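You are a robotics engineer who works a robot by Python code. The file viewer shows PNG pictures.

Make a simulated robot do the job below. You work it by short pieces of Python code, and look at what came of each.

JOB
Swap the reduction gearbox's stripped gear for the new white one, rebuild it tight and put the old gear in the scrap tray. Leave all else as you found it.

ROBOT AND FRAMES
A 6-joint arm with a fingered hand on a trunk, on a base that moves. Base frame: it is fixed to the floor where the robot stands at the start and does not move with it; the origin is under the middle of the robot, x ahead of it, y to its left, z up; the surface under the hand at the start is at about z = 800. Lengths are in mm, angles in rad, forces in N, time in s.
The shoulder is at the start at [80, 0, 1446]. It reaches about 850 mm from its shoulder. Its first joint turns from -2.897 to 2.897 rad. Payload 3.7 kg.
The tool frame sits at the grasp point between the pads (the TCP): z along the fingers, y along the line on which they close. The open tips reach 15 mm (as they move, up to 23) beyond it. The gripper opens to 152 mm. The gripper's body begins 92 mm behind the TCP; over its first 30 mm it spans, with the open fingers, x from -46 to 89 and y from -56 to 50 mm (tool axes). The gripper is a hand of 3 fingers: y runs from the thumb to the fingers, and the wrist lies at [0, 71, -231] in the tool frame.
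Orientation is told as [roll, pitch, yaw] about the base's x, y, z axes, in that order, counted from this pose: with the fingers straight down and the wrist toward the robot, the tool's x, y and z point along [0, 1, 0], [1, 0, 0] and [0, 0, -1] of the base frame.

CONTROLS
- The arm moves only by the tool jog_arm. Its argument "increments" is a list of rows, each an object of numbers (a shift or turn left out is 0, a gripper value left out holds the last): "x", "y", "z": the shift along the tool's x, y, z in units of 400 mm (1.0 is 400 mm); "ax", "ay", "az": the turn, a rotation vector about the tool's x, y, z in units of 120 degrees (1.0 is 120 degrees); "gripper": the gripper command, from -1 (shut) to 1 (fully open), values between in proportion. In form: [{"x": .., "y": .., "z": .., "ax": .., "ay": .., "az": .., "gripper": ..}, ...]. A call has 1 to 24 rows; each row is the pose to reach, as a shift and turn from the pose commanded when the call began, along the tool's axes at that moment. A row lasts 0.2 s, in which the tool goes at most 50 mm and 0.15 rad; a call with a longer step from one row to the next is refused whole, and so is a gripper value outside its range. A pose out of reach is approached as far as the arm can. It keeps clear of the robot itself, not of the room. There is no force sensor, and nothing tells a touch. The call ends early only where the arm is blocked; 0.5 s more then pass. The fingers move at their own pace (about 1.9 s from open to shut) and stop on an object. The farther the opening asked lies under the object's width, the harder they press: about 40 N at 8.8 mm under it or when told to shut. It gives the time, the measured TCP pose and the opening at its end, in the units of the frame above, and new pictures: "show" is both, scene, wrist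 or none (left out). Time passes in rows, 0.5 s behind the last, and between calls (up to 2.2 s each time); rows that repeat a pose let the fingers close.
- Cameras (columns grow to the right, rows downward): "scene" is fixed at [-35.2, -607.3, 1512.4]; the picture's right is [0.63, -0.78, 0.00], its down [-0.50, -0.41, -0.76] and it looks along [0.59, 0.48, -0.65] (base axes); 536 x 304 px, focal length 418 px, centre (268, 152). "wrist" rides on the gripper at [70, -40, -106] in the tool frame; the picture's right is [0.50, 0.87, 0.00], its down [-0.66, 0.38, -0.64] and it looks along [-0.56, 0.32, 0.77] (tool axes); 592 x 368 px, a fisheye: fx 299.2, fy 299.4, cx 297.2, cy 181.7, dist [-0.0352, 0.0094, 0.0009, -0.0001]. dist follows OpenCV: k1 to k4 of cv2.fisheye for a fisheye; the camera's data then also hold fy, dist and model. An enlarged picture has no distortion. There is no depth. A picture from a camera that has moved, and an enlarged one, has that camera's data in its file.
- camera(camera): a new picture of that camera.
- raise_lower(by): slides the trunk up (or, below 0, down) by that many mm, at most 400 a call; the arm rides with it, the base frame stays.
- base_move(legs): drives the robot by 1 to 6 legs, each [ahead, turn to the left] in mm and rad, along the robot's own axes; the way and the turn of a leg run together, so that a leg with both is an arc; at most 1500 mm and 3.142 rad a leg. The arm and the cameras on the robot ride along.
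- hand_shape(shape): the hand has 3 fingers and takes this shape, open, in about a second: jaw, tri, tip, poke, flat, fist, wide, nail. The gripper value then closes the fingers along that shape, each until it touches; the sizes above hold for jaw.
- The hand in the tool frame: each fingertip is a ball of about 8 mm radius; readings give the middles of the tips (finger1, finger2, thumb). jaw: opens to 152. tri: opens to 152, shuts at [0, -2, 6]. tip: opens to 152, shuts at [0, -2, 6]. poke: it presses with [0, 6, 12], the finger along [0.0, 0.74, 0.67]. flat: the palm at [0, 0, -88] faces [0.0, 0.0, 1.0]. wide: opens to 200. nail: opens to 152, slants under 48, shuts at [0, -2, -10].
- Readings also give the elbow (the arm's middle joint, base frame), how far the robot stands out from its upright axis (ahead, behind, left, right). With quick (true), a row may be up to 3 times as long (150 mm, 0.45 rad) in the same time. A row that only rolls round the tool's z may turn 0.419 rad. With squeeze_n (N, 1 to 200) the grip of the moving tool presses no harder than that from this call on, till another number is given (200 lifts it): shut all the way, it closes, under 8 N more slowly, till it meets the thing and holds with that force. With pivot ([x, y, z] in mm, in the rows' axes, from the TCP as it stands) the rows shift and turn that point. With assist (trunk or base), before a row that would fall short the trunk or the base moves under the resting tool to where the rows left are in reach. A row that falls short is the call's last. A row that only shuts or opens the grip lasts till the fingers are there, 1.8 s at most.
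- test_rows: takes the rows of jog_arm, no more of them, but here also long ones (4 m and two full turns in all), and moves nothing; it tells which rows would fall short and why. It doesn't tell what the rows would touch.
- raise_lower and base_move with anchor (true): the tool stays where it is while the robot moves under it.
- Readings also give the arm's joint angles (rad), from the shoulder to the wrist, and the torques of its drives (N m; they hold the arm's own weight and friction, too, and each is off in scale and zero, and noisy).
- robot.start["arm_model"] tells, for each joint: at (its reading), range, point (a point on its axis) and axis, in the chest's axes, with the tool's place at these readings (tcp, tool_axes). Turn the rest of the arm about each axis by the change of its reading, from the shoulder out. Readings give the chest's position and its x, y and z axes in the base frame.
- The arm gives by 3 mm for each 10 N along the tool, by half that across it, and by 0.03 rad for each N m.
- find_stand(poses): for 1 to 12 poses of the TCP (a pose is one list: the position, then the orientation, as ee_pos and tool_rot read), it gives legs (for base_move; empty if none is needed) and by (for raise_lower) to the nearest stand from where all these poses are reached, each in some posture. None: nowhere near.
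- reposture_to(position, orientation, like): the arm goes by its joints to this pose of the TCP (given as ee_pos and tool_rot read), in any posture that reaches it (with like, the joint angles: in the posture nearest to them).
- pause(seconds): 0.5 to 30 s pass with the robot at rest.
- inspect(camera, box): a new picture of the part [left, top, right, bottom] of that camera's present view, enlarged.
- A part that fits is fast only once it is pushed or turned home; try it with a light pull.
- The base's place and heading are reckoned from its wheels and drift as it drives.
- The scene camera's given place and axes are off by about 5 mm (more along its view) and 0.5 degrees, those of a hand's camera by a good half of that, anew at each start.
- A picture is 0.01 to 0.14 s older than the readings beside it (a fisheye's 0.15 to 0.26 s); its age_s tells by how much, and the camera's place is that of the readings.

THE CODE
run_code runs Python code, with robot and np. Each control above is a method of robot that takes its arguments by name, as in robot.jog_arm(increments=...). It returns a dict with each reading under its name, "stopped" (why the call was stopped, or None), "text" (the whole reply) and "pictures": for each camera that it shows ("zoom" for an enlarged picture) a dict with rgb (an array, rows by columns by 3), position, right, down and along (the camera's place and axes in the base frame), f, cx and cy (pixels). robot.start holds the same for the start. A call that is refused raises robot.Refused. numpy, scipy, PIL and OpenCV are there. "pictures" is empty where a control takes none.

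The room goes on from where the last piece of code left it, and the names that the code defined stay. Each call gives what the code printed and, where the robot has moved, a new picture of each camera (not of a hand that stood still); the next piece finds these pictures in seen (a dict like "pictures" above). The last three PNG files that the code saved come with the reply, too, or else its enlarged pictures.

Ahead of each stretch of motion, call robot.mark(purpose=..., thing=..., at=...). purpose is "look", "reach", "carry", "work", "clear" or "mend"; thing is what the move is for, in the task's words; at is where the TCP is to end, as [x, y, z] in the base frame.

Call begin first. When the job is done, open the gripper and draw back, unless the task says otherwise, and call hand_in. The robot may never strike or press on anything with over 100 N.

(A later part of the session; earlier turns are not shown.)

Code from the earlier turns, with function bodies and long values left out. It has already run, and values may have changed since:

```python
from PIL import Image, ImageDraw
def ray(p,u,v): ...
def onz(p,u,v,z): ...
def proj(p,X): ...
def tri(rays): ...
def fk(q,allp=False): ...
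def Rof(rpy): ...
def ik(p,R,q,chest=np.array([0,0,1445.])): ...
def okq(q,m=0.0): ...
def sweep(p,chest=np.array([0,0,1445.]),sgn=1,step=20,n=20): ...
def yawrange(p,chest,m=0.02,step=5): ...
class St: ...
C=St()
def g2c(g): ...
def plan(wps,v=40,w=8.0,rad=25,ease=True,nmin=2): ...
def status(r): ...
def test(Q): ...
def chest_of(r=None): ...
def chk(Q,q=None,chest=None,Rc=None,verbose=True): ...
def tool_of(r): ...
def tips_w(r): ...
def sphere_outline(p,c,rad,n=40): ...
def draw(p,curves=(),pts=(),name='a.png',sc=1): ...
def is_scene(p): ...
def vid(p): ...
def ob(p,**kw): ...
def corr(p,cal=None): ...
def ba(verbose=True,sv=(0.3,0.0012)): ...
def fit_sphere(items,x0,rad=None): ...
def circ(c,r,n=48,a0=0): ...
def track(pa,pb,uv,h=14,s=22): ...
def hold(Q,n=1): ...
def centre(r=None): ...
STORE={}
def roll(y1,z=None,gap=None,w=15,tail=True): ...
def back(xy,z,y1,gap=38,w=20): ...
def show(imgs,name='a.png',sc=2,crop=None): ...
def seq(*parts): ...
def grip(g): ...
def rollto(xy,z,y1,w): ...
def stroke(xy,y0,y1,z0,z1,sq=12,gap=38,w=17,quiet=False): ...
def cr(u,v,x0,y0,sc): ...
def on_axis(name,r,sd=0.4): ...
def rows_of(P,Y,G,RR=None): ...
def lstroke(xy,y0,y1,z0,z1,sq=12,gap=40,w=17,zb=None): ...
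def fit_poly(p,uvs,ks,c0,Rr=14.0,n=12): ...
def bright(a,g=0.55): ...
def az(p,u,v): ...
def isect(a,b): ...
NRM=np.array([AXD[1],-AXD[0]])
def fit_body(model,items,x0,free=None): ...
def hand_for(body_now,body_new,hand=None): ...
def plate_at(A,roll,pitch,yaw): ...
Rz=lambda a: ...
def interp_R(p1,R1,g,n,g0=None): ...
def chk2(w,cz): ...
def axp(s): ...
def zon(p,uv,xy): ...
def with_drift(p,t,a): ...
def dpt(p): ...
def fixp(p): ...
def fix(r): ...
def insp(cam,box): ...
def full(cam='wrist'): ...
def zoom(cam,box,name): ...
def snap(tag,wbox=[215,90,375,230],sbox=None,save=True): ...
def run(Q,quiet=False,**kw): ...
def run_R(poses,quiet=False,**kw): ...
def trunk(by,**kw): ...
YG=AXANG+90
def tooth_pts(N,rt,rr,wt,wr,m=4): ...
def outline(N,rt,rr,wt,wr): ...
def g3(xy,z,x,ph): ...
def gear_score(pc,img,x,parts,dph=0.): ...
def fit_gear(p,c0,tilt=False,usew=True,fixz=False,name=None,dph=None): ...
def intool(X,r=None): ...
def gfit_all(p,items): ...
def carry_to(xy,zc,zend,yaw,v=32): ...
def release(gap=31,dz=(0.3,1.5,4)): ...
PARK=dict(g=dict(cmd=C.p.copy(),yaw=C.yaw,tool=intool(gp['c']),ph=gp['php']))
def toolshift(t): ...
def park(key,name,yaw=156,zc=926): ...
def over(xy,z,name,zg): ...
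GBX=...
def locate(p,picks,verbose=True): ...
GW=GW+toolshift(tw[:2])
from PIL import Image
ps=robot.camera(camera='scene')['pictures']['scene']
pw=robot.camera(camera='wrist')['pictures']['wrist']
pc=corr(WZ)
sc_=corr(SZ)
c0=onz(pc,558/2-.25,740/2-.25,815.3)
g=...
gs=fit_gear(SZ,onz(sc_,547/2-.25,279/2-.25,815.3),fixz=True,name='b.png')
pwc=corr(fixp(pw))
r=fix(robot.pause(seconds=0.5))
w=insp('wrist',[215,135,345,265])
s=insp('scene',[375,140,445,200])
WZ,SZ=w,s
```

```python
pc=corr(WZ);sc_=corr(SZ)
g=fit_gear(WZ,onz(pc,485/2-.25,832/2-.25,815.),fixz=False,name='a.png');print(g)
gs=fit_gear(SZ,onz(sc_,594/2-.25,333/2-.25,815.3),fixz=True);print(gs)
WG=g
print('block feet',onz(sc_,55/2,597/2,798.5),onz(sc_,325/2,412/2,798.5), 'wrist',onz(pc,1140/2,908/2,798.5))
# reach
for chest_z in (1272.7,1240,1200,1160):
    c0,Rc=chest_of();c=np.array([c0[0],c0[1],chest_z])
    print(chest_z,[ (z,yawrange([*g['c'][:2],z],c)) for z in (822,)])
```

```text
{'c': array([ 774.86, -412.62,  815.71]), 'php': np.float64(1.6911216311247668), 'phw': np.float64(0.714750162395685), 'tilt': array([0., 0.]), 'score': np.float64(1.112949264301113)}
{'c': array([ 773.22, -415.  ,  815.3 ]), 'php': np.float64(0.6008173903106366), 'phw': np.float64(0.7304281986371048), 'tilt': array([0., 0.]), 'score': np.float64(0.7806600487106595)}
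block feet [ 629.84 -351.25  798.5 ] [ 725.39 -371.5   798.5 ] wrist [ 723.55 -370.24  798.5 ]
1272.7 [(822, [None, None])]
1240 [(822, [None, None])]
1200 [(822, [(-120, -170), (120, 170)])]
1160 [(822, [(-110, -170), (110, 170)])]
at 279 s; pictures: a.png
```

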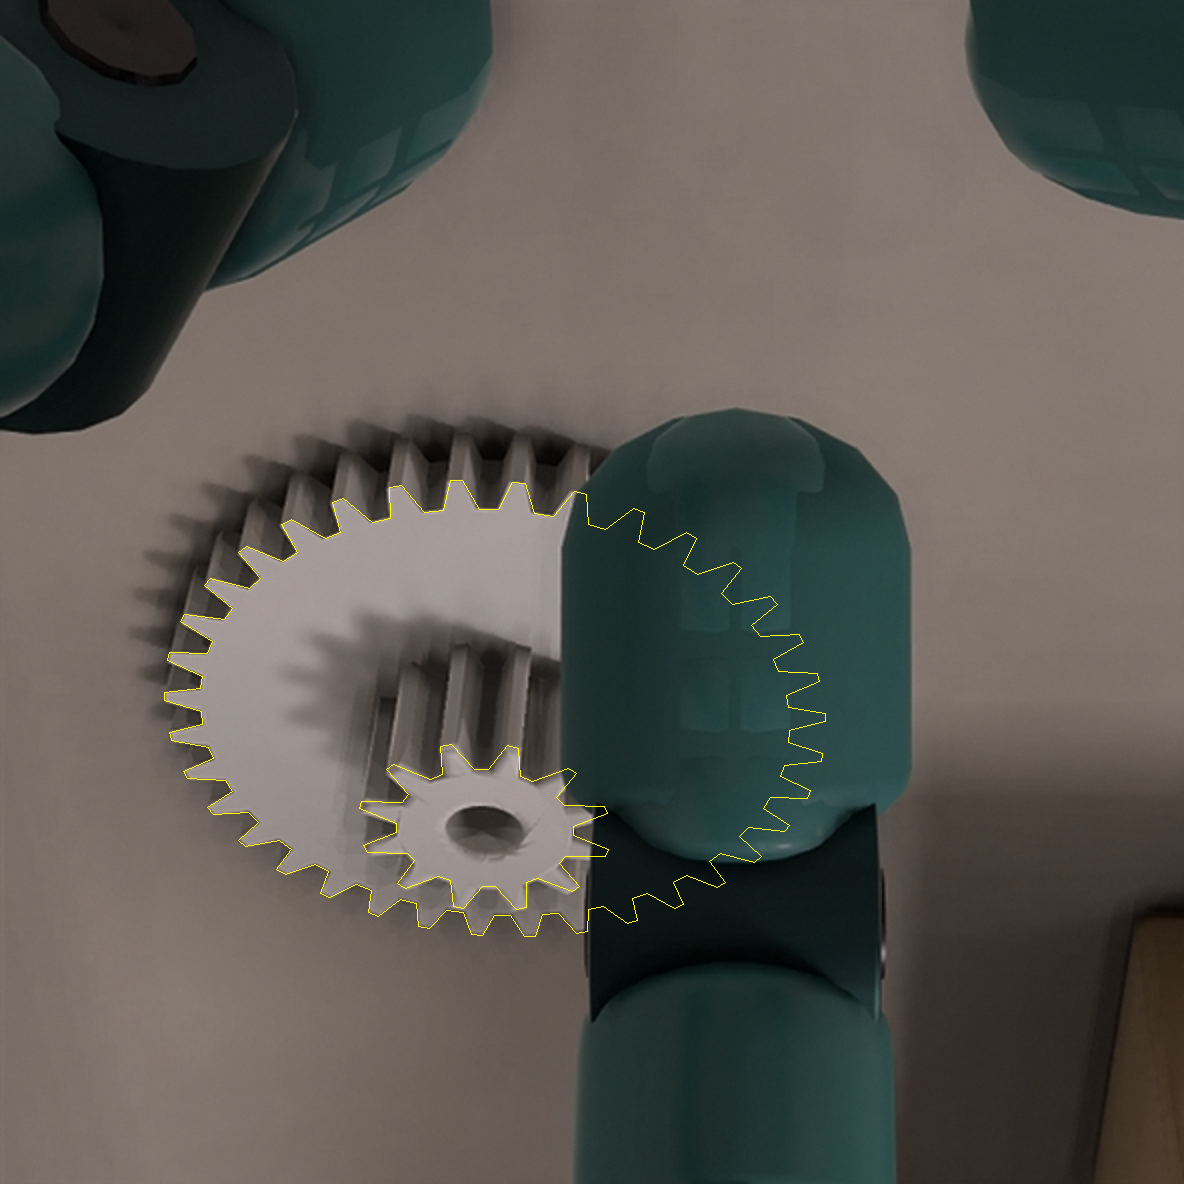

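```python
G0=np.array([774.7,-412.8])
for yaw in (125,130,135,138,142,146,150):
    Q=plan([(*G0,845,yaw,31),(*G0,820,yaw,31)])
    ok,q=chk(Q,verbose=False);print(yaw,ok,q.round(2))
s=insp('scene',[395,70,525,210]);sc_=corr(s)
p,R=tool_of(C.last)
T=lambda X:(R@np.array(X,float).T).T+p
cur=[proj(sc_,T([[0,0,0],[0,0,-231]])),proj(sc_,T([[0,0,0],[0,71,-231]]))]
th=np.linspace(0,2*np.pi,60)
for z,r_,cy in [(-148,45,45),(-100,56,0),(-50,60,0)]:
    cur.append(proj(sc_,T(np.c_[r_*np.cos(th),cy+r_*np.sin(th),z+0*th])))
draw(sc_,cur,[],'a.png',3)
s2=insp('scene',[330,90,400,170]);show([s2],'b.png',2)
print(C.last['elbow'])
```

```text
[ 774.69 -412.81  833.85  125.     31.  ] [-0.76  1.    0.51 -0.53 -1.03 -2.22] BAD
[ 774.7 -412.8  820.   125.    31. ] [-0.76  0.98  0.51 -0.52 -1.01 -2.22] BAD
125 False [-0.76  0.98  0.    0.51 -0.52 -1.01 -2.22]
[ 774.69 -412.81  833.85  130.     31.  ] [-0.75  1.09  0.31 -0.54 -0.89 -2.24] BAD
[ 774.7 -412.8  820.   130.    31. ] [-0.75  1.09  0.24 -0.55 -0.84 -2.21] BAD
130 False [-0.75  1.09  0.    0.24 -0.55 -0.84 -2.21]
[ 774.7 -412.8  820.   135.    31. ] [-0.74  1.18  0.05 -0.57 -0.69 -2.23] BAD
135 False [-0.74  1.18  0.    0.05 -0.57 -0.69 -2.23]
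[ 774.7 -412.8  820.   138.    31. ] [-0.74  1.08  0.27 -0.47 -0.78 -2.39] BAD
138 False [-0.74  1.08  0.    0.27 -0.47 -0.78 -2.39]
142 True [-0.73  1.03  0.    0.38 -0.39 -0.8  -2.52]
146 True [-0.72  1.    0.    0.44 -0.32 -0.81 -2.64]
150 True [-0.72  0.98  0.    0.49 -0.25 -0.81 -2.75]
[431.1, -355.5, 1082.0]
at 279 s; pictures: a.png, b.png
```

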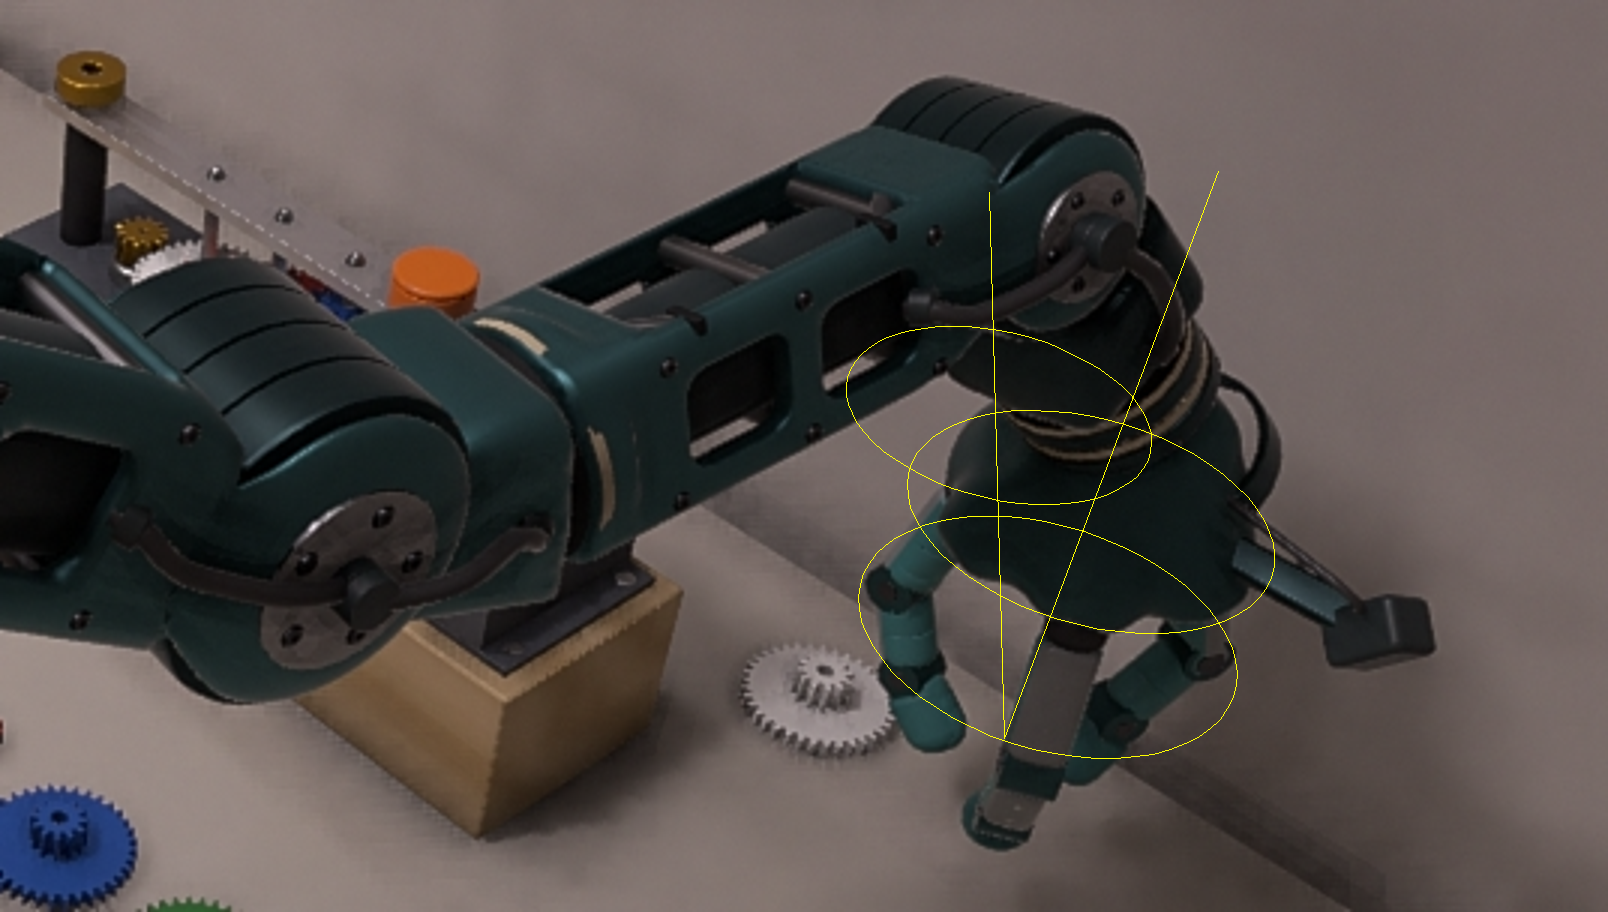

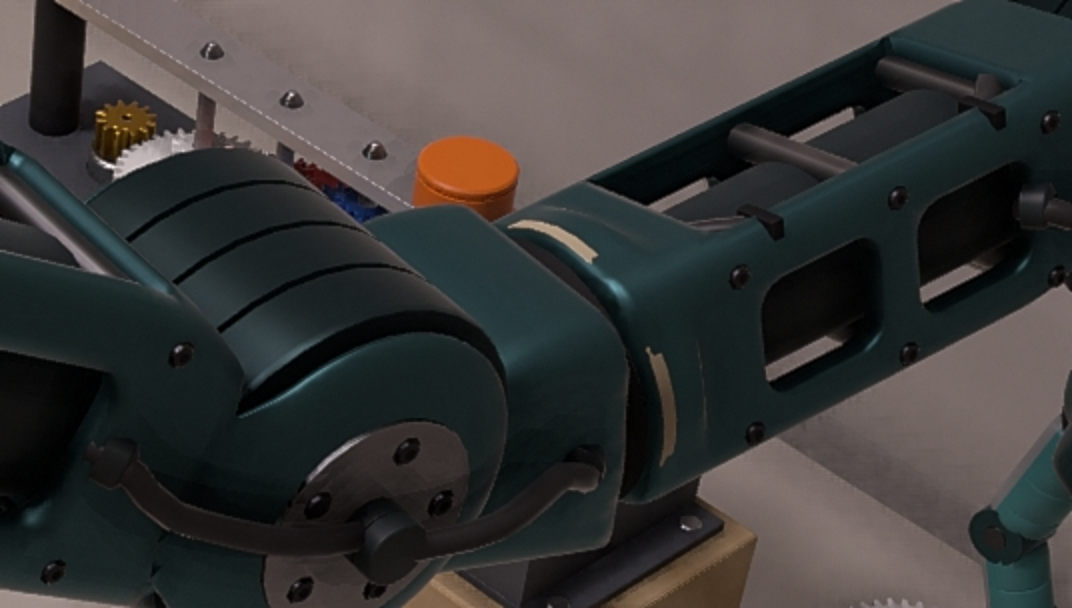

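```python
print(PARK)
YW=145.7
tgt=G0-np.array([0.9,1.5])
Q=hold(plan([(*(tgt+[-6,-12]),848,YW-1,31),(*tgt,834,YW,31)],v=30,w=8,rad=10),2);print(Q.round(1))
print(chk(Q,verbose=False)); print(test(Q))
robot.mark(purpose='reach',thing='new white gear',at=[*G0,822])
r=run(Q)
d=snap('W_over2',wbox=[215,70,375,230],sbox=[380,140,450,200])
```

```text
{'g': {'cmd': array([ 515. , -305. ,  825.5]), 'yaw': np.float64(152.0), 'tool': array([-0.64, -0.39, 11.06]), 'ph': np.float64(27.89450800495165)}, 'b': {'cmd': array([ 531. , -235. ,  825.5]), 'yaw': np.float64(156.0), 'tool': array([-0.02, -0.47, 10.6 ]), 'ph': np.float64(2.4524337847522384)}, 'r': {'cmd': array([ 547. , -165. ,  825.5]), 'yaw': np.float64(160.0), 'tool': array([ 0.84,  0.66, 10.7 ]), 'ph': np.float64(6.581457130574622)}, 'o': {'cmd': array([563. , -95. , 825.5]), 'yaw': np.float64(163.0), 'tool': array([1.73, 0.67, 9.4 ]), 'ph': np.float64(4.766619983799256)}}
[[ 745.2 -472.7  849.5  139.7   31. ]
 [ 758.  -446.5  848.6  142.5   31. ]
 [ 770.2 -421.6  842.4  145.1   31. ]
 [ 773.8 -414.3  834.   145.7   31. ]
 [ 773.8 -414.3  834.   145.7   31. ]
 [ 773.8 -414.3  834.   145.7   31. ]]
(True, array([-0.72,  0.97,  0.  ,  0.58, -0.3 , -0.9 , -2.67]))
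every row is in reach
fingertips at the last pose, as now bent (base frame): [[746.0, -435.0, 829.0], [769.0, -401.0, 829.0], [787.0, -439.0, 829.0]]
None
t 279.8 pos [774.5, -412.7, 834.7] rot [  0.17   0.06 145.69] gap 31.5 stopped None | err [0.7 1.6 0.7]
  tips [[20.3, 12.1, 5.5], [-21.4, 12.7, 6.0], [0.2, -23.8, 6.4]] q [-0.723, 0.956, 0.0, 0.6, -0.298, -0.913, -2.676] tq [-2.4, 18.86, -1.23, 6.03, 0.02, 0.39, 0.17] chest [123.7, -177.6, 1272.7]
at 280 s; pictures: scene, wrist, a.png, b.png
```

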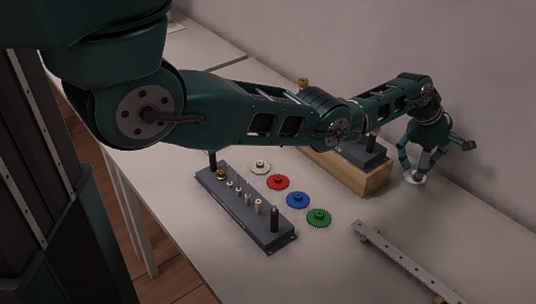

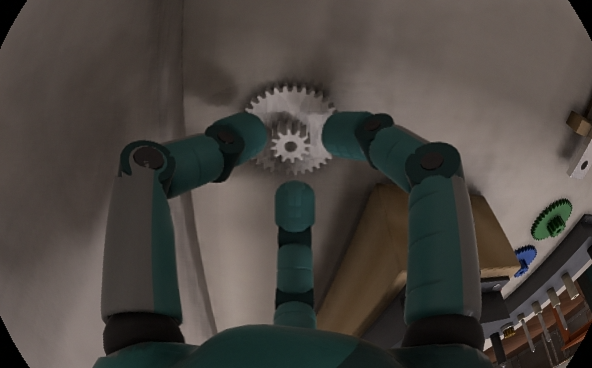

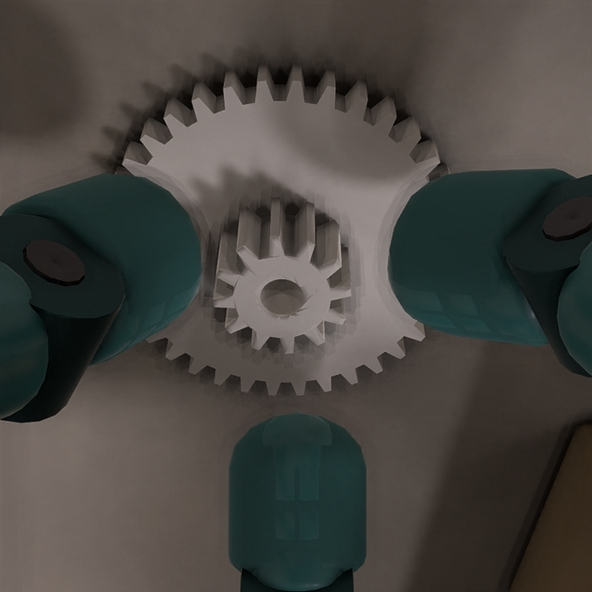

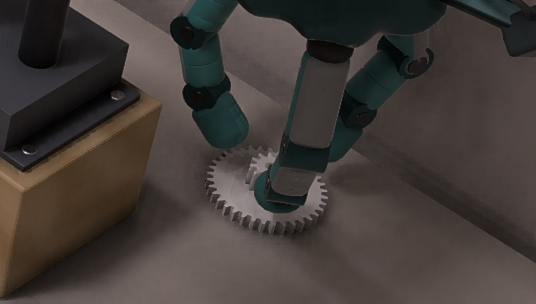

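```python
w=STORE['W_over2']['w'];g=fit_gear(w,onz(corr(w),283,296,815.3),name='a.png');print(g,intool(g['c']))
for k,uv in (('O_grip',None),('R_grip',None),('Bl_grip',None)):
    print(k,STORE[k]['r']['ee_pos'],STORE[k]['r']['fingertips'])
show([STORE['O_grip']['w'],STORE['O_lift']['w'],STORE['R_lift']['w']],'b.png',1)
```

```text
{'c': array([ 775.66, -412.44,  814.37]), 'php': np.float64(1.0954013651814383), 'phw': np.float64(1.1385042941469843), 'tilt': array([0., 0.]), 'score': np.float64(1.218238316130277)} [-0.93 -0.79 20.33]
O_grip [449.3, -98.1, 858.1] [[13.6, 8.8, 6.2], [-11.1, 5.5, 6.1], [-0.7, -13.6, 5.4]]
R_grip [439.6, -135.2, 866.9] [[11.1, 7.5, 6.0], [-12.6, 7.2, 5.6], [0.0, -14.7, 6.6]]
Bl_grip [433.7, -167.9, 875.5] [[13.1, 7.7, 7.0], [-9.5, 5.4, 5.7], [-0.1, -14.5, 5.4]]
at 280 s; pictures: a.png, b.png
```

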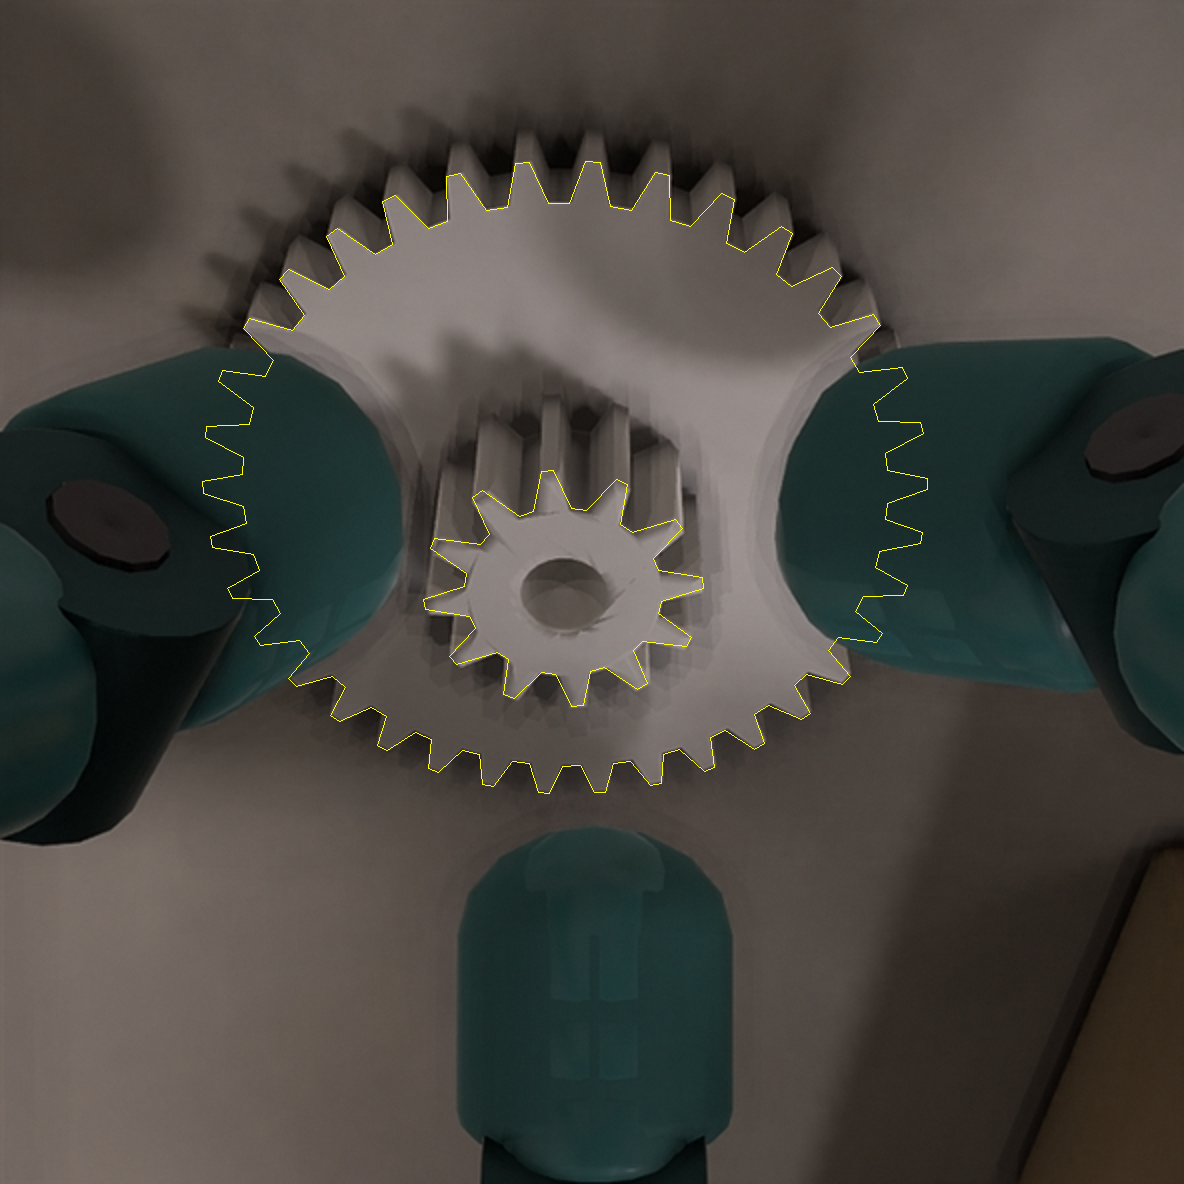

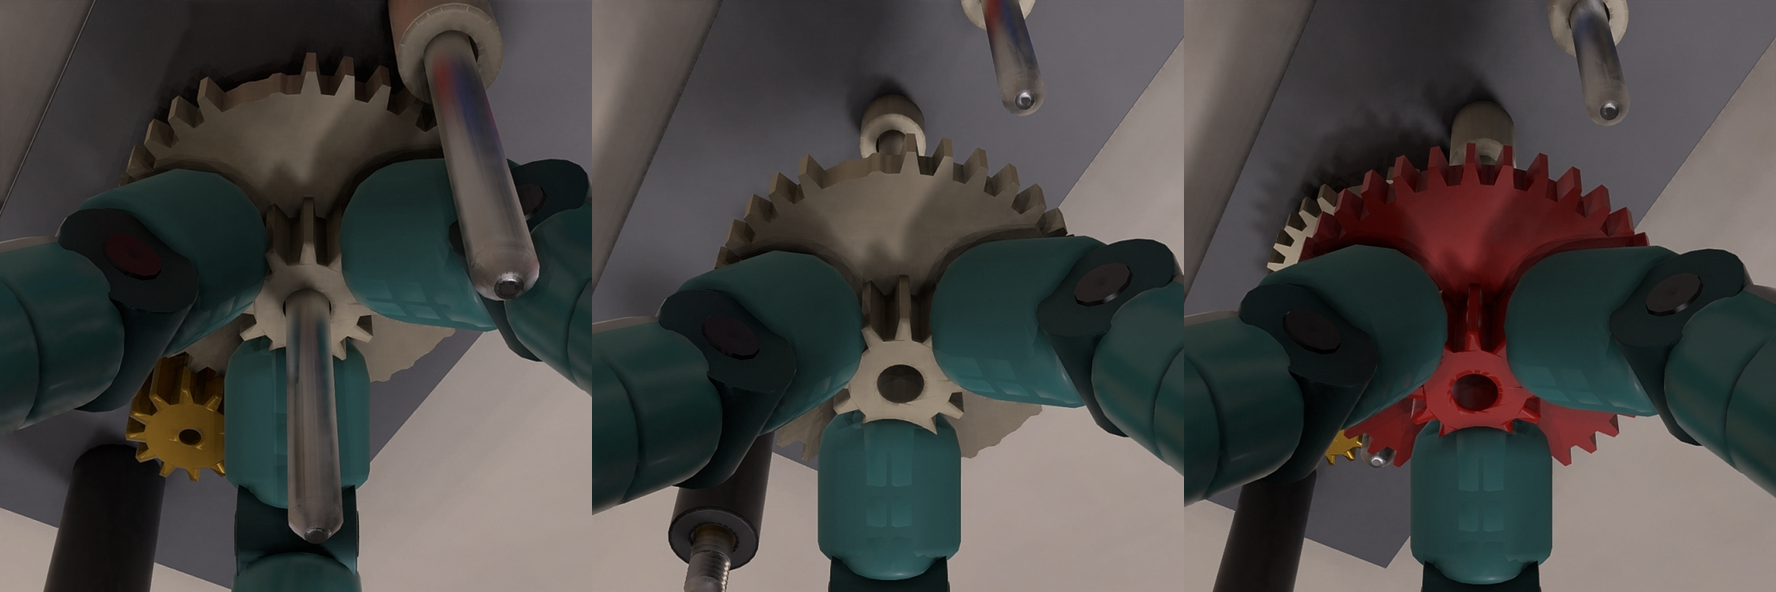

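```python
xy=C.p[:2]+[1.2,0.4]
Q=np.array([[*xy,828,YW,31],[*xy,823,YW,31],[*xy,821.2,YW,31],[*xy,821.2,YW,31]]+[[*xy,821.2,YW,0]]*5)
robot.mark(purpose='reach',thing='new white gear',at=[*xy,821.2])
r=run(Q,squeeze_n=8)
d=snap('W_grip',wbox=[215,60,375,220])
w=d['w'];g=fit_gear(w,onz(corr(w),298,360,815.),name='b.png');print(g,intool(g['c']))
```

```text
t 282.9 pos [775.7, -413.4, 821.6] rot [  0.17   0.06 145.63] gap 11.5 stopped None | err [0.7 0.5 0.4]
  tips [[11.3, 6.4, 6.4], [-11.8, 6.1, 5.4], [0.6, -15.5, 5.2]] q [-0.723, 1.0, 0.0, 0.456, -0.325, -0.815, -2.634] tq [-2.56, 19.33, -1.45, 6.15, -0.06, 0.38, 0.27] chest [123.7, -177.5, 1272.7]
{'c': array([ 774.2 , -414.64,  812.66]), 'php': np.float64(21.552783602174173), 'phw': np.float64(0.132200773925792), 'tilt': array([0., 0.]), 'score': np.float64(0.5844312968948069)} [1.84 0.55 8.95]
at 283 s; pictures: scene, wrist, a.png, b.png
```

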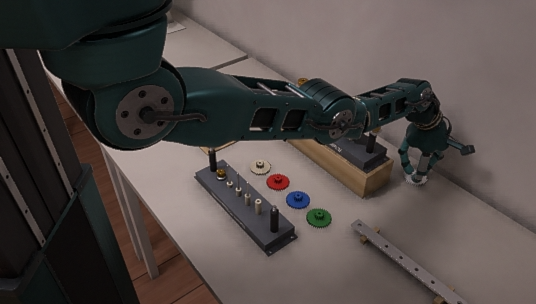

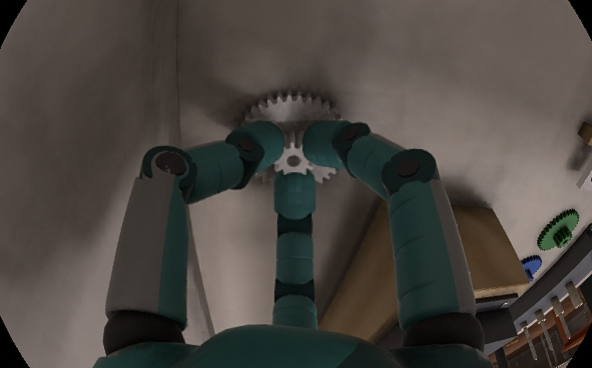

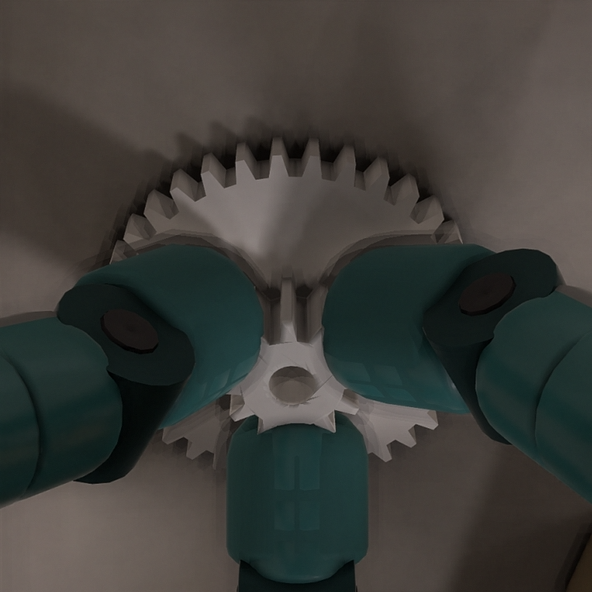

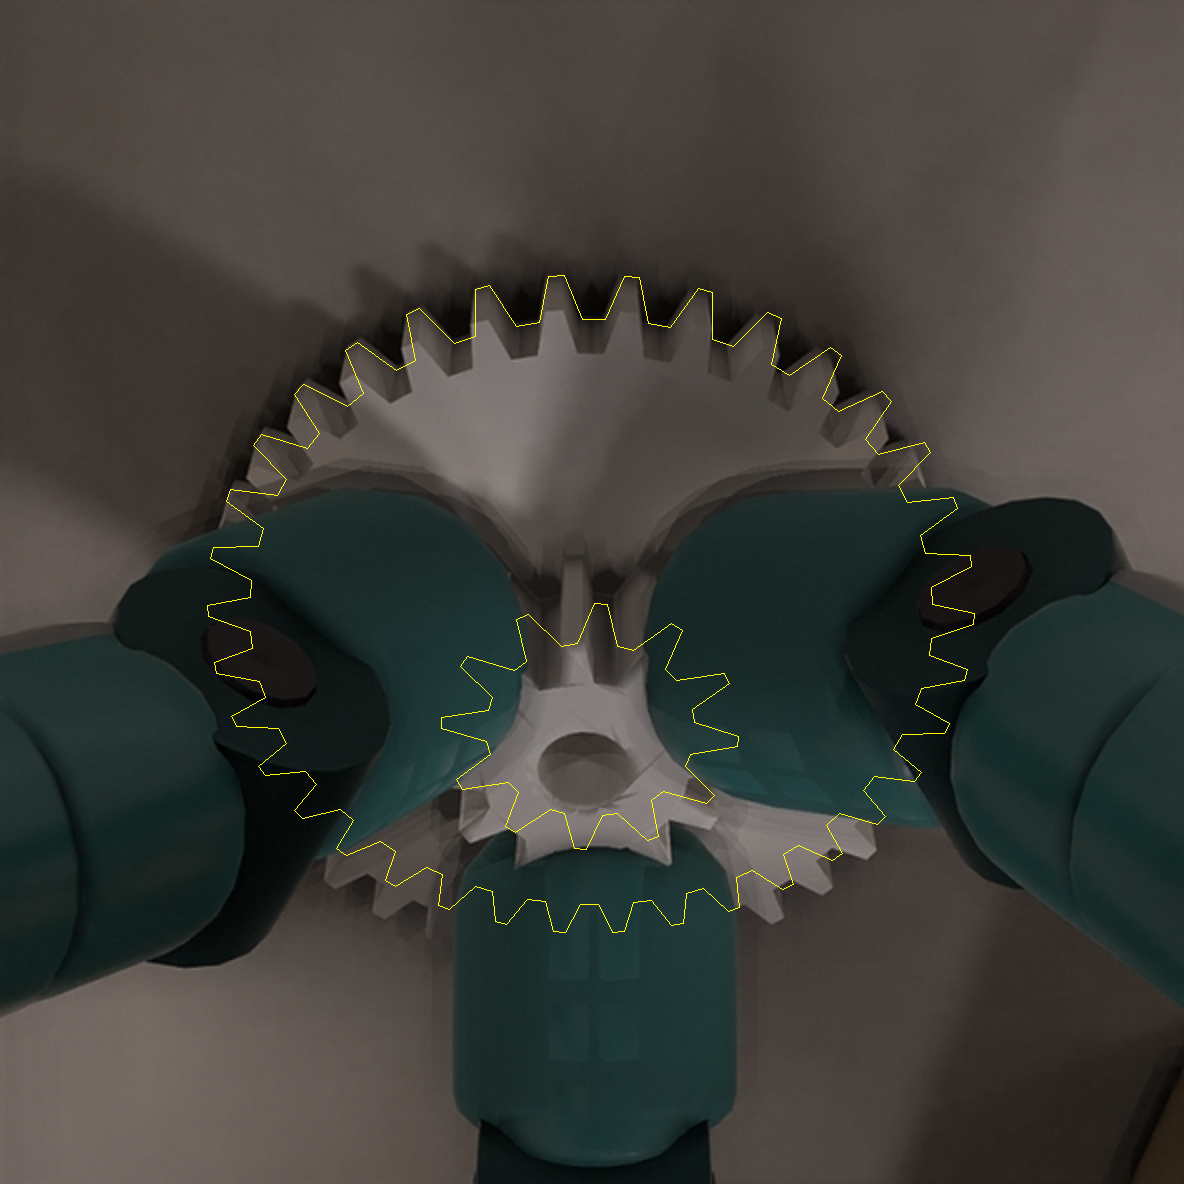

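```python
w=STORE['W_grip']['w'];g=fit_gear(w,onz(corr(w),293.5,384.5,815.),name='b.png');print(g,intool(g['c']))
robot.mark(purpose='carry',thing='new white gear to its shaft',at=[*GW,857])
r=trunk(106)
d=snap('W_up',wbox=[215,60,375,220])
Q=hold(plan([(735,-445,926,147,0),(630,-445,926,150,0),(535,-350,926,156,0),(GW[0]+6,GW[1]-14,926,YG,0),(*GW,922,YG,0)],v=40,w=8,rad=40),2)
print(Q.round(1),chk(Q,verbose=False))
```

```text
{'c': array([ 774.88, -413.68,  815.61]), 'php': np.float64(29.93987394340525), 'phw': np.float64(9.364878391306151), 'tilt': array([0., 0.]), 'score': np.float64(0.8184419202771269)} [0.67 0.53 5.99]
t 284.8 pos [774.1, -412.8, 927.1] rot [  0.17  -0.06 145.63] gap 11.5 stopped None | err [-0.9  1.1 -0.1]
  tips [[11.3, 6.4, 6.4], [-11.8, 6.1, 5.4], [0.6, -15.5, 5.2]] q [-0.723, 0.993, 0.0, 0.468, -0.321, -0.824, -2.637] tq [-2.67, 19.71, -1.47, 5.59, -0.2, 0.43, 0.32] chest [124.3, -176.2, 1378.9]
[ 608.8  -423.19  926.    151.36    0.  ] [-0.58  0.36  1.67 -0.08 -1.33 -3.03] BAD
[ 580.85 -395.85  926.    153.1     0.  ] [-0.62  0.26  1.82 -0.09 -1.39 -3.03] BAD
[ 553.66 -367.76  926.    154.86    0.  ] [-0.67  0.17  1.95 -0.1  -1.43 -3.02] BAD
[[ 756.5 -428.3  926.6  146.3    0. ]
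 [ 720.9 -443.2  926.1  147.4    0. ]
 [ 681.9 -445.   926.   148.5    0. ]
 [ 643.1 -441.4  926.   149.8    0. ]
 [ 608.8 -423.2  926.   151.4    0. ]
 [ 580.9 -395.9  926.   153.1    0. ]
 [ 553.7 -367.8  926.   154.9    0. ]
 [ 532.  -335.4  926.   156.6    0. ]
 [ 517.5 -299.1  926.   158.4    0. ]
 [ 504.8 -262.1  926.   160.2    0. ]
 [ 492.2 -225.1  926.   161.9    0. ]
 [ 479.5 -188.1  926.   163.7    0. ]
 [ 466.8 -151.1  926.   165.5    0. ]
 [ 453.9 -114.2  925.1  167.1    0. ]
 [ 448.1 -100.   922.   167.2    0. ]
 [ 448.1 -100.   922.   167.2    0. ]
 [ 448.1 -100.   922.   167.2    0. ]] (False, array([-1.6 , -0.03,  0.  ,  2.19, -0.52, -1.65, -2.45]))
at 285 s; pictures: scene, wrist, b.png, a.png
```

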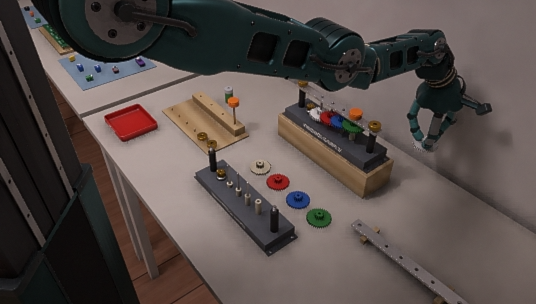

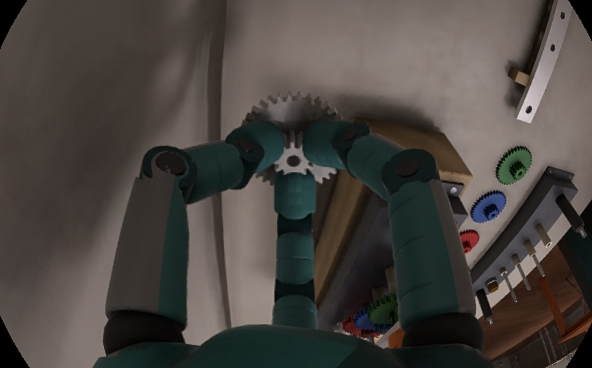

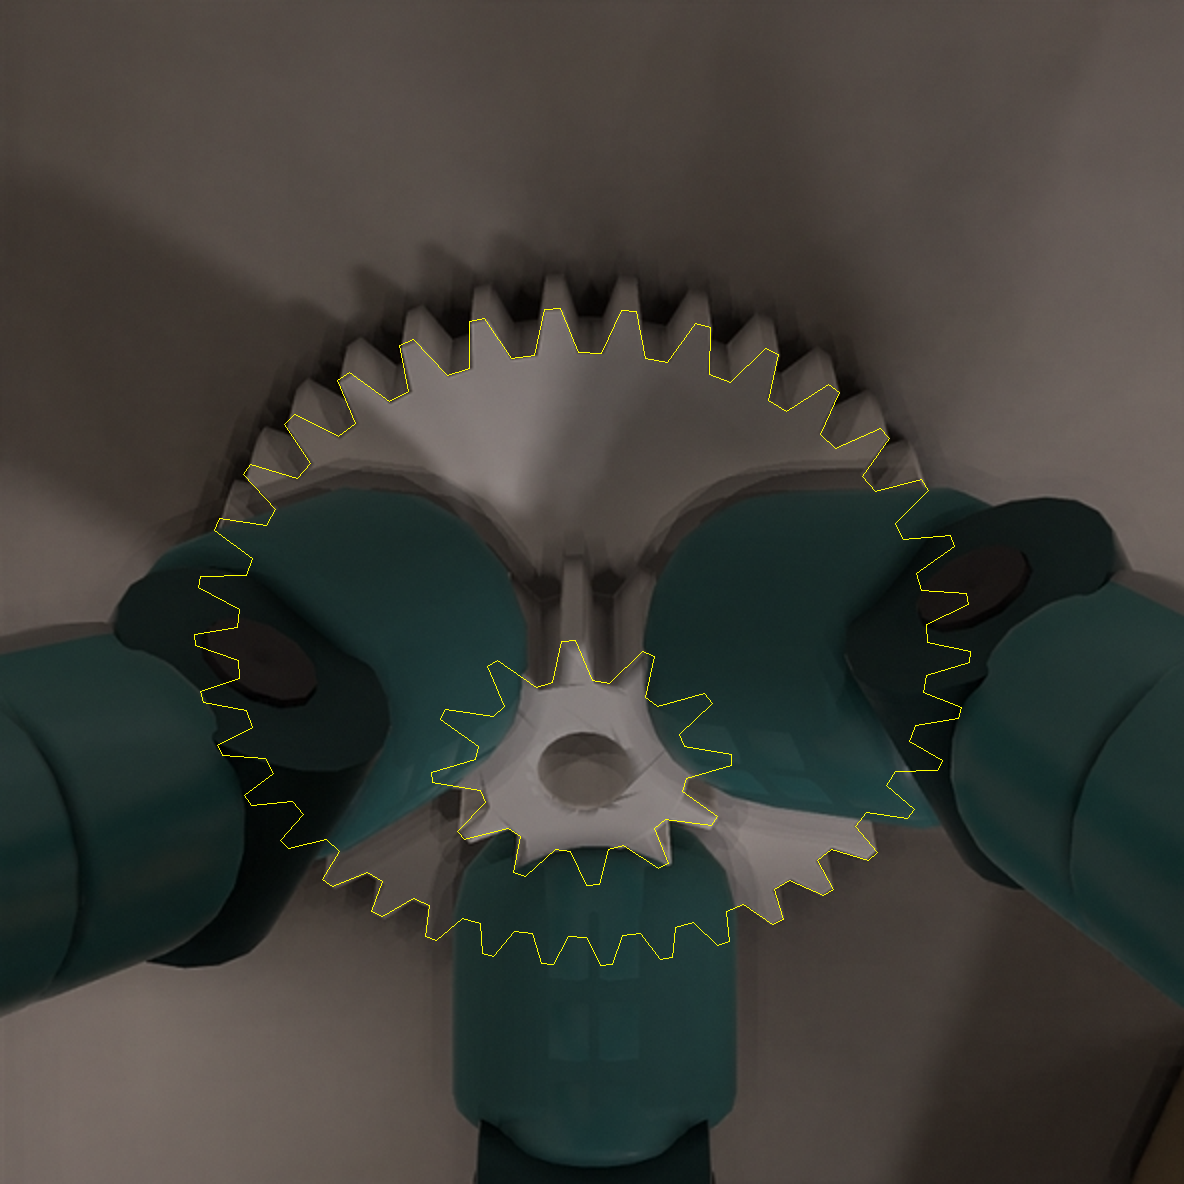

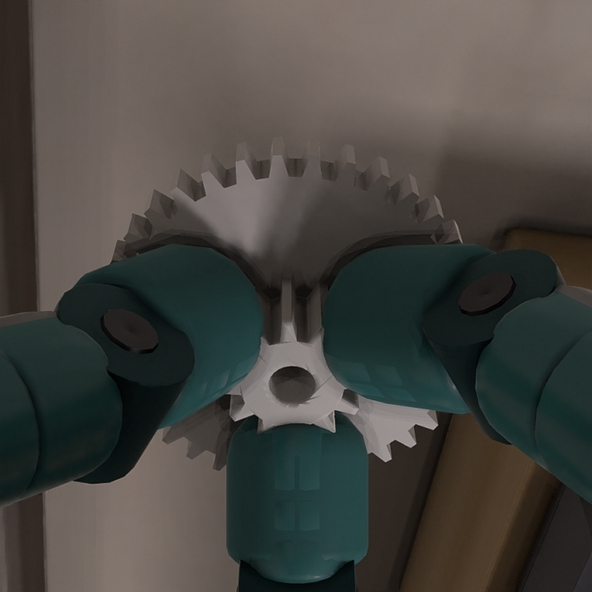

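```python
YGW=168.4
Q=hold(plan([(730,-440,926,142,0),(625,-430,926,140,0),(535,-345,926,146,0),(GW[0]+6,GW[1]-14,926,YGW,0),(*GW,921,YGW,0)],v=40,w=8,rad=40),2)
ok,q=chk(Q,verbose=False);print(ok,q);assert ok
robot.mark(purpose='carry',thing='new white gear to its shaft',at=[*GW,857])
r=run(Q)
d=snap('W_overshaft',wbox=[215,60,375,220],sbox=[205,140,275,200])
print(STORE['O_lift']['r']['ee_pos'],STORE['O_lift']['r']['tool_rot'])
show([STORE['O_lift']['w'],d['w']],'a.png',1.5)
```

```text
True [-1.6  -0.04  0.    2.19 -0.5  -1.64 -2.47]
t 288.3 pos [447.0, -100.6, 922.7] rot [  0.23  -0.23 168.32] gap 11.7 stopped None | err [-1.09 -0.56  1.7 ]
  tips [[10.8, 6.3, 6.0], [-11.8, 6.1, 5.4], [0.6, -15.5, 5.2]] q [-1.6, -0.03, 0.0, 2.192, -0.504, -1.649, -2.471] tq [-2.01, 6.23, -1.45, 6.12, -0.11, 0.37, 0.25] chest [124.1, -176.3, 1378.8]
[448.7, -98.0, 919.5] [-0.002, -0.001, np.float64(2.9197409035395587)]
at 288 s; pictures: scene, wrist, b.png, a.png
```

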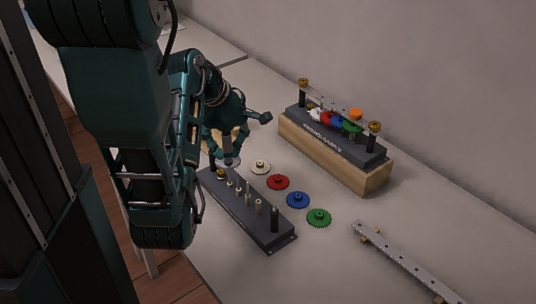

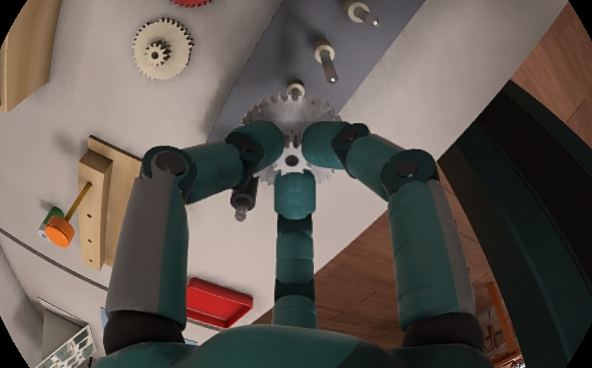

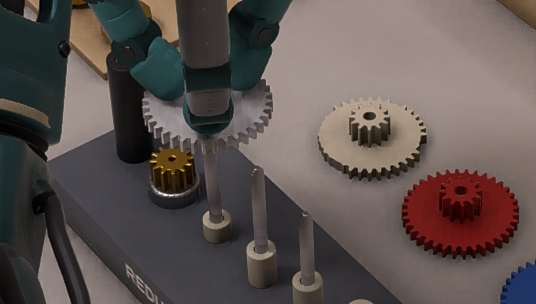

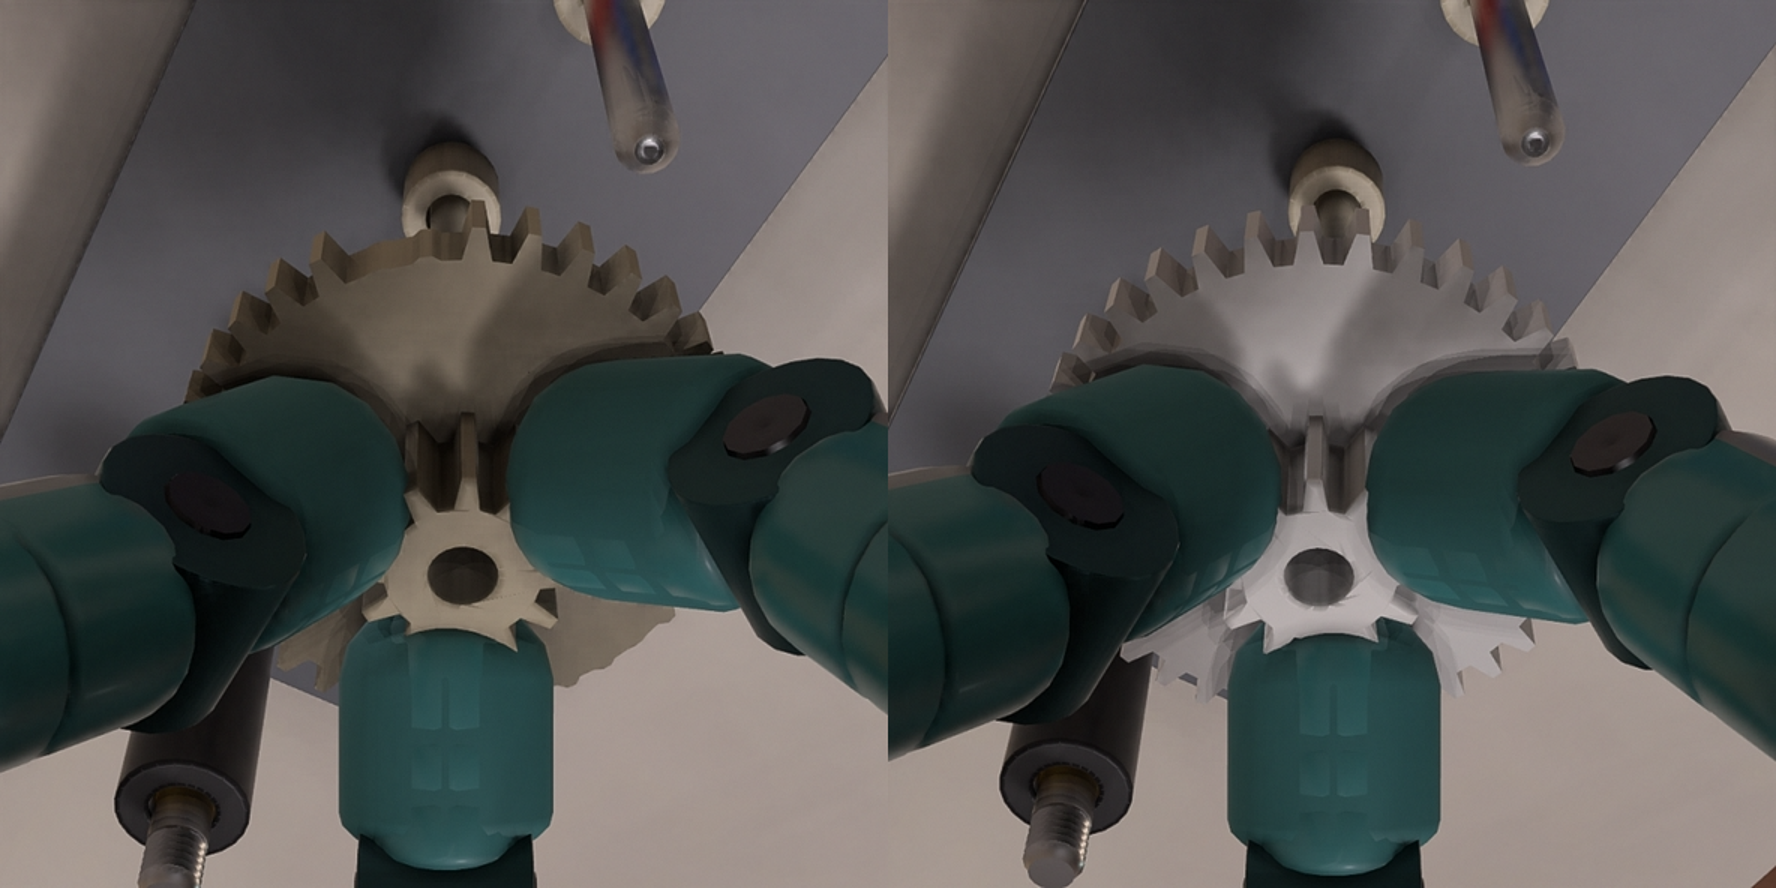

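```python
print(GBX)
def fish_uv(X):
    p=corr(full('wrist'));return proj(p,np.atleast_2d(X))[0]
def feat_zooms(keys,half=16,name='a.png',D=None):
    D=D or GBX;out={};tiles=[];pf=corr(full('wrist'))
    for k in keys:
        u,v=proj(pf,np.array([D[k]],float))[0]
        u=int(round(np.clip(u,half,592-half)));v=int(round(np.clip(v,half,368-half)))
        z=insp('wrist',[u-half,v-half,u+half,v+half]);pc=corr(z);out[k]=z
        im=Image.fromarray(z['rgb']).resize((400,400),Image.BICUBIC) if z['rgb'].shape[0]!=400 else Image.fromarray(z['rgb'])
        s=400/z['rgb'].shape[1];q=(proj(pc,np.array([D[k]],float))[0]+.5)*s-.5
        dd=ImageDraw.Draw(im);dd.line([(q[0]-5,q[1]),(q[0]+5,q[1])],fill=(255,0,255));dd.line([(q[0],q[1]-5),(q[0],q[1]+5)],fill=(255,0,255));dd.text((4,4),k,fill=(255,255,0))
        tiles.append(np.array(im));out[k]['s']=s
    Image.fromarray(np.hstack(tiles)).save(name);return out
FZ=feat_zooms(['t3','t2','sA','bA1'])
print([(k,v['rgb'].shape,v['f']) for k,v in FZ.items()])
w=STORE['W_overshaft']['w'];g=fit_gear(w,onz(corr(w),287,384.5,916.7),name='b.png',tilt=True);print(g,intool(g['c']))
```

```text
{'t1': (np.float64(448.48449618592775), np.float64(-99.53888315007602), 890.2), 't2': (np.float64(440.51607171682065), np.float64(-134.64592249377654), 890.2), 't3': (np.float64(432.5476472477136), np.float64(-169.75296183747705), 890.2), 'm': (np.float64(456.4529206550348), np.float64(-64.4318438063755), 843), 'pw': (np.float64(448.48449618592775), np.float64(-99.53888315007602), 850.3), 'pr': (np.float64(440.51607171682065), np.float64(-134.64592249377654), 859.3), 'pb': (np.float64(432.5476472477136), np.float64(-169.75296183747705), 868.3), 'sA': (np.float64(464.2), np.float64(-30.3), 895.4), 'sB': (np.float64(412.2), np.float64(-259.4), 895.4),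 'bA1': (429.68, -2.51, 821.57), 'bB2': (447.39, -287.34, 821.55)}
[('t3', (592, 592, 3), 2208.4), ('t2', (592, 592, 3), 2208.4), ('sA', (592, 592, 3), 2208.4), ('bA1', (592, 592, 3), 2208.4)]
{'c': array([449.62, -99.7 , 914.96]), 'php': np.float64(20.002844973690344), 'phw': np.float64(0.0744380323885261), 'tilt': array([0.79, 0.34]), 'score': np.float64(0.7746381380484548)} [-1.44 -2.41  7.73]
at 288 s; pictures: a.png, b.png
```

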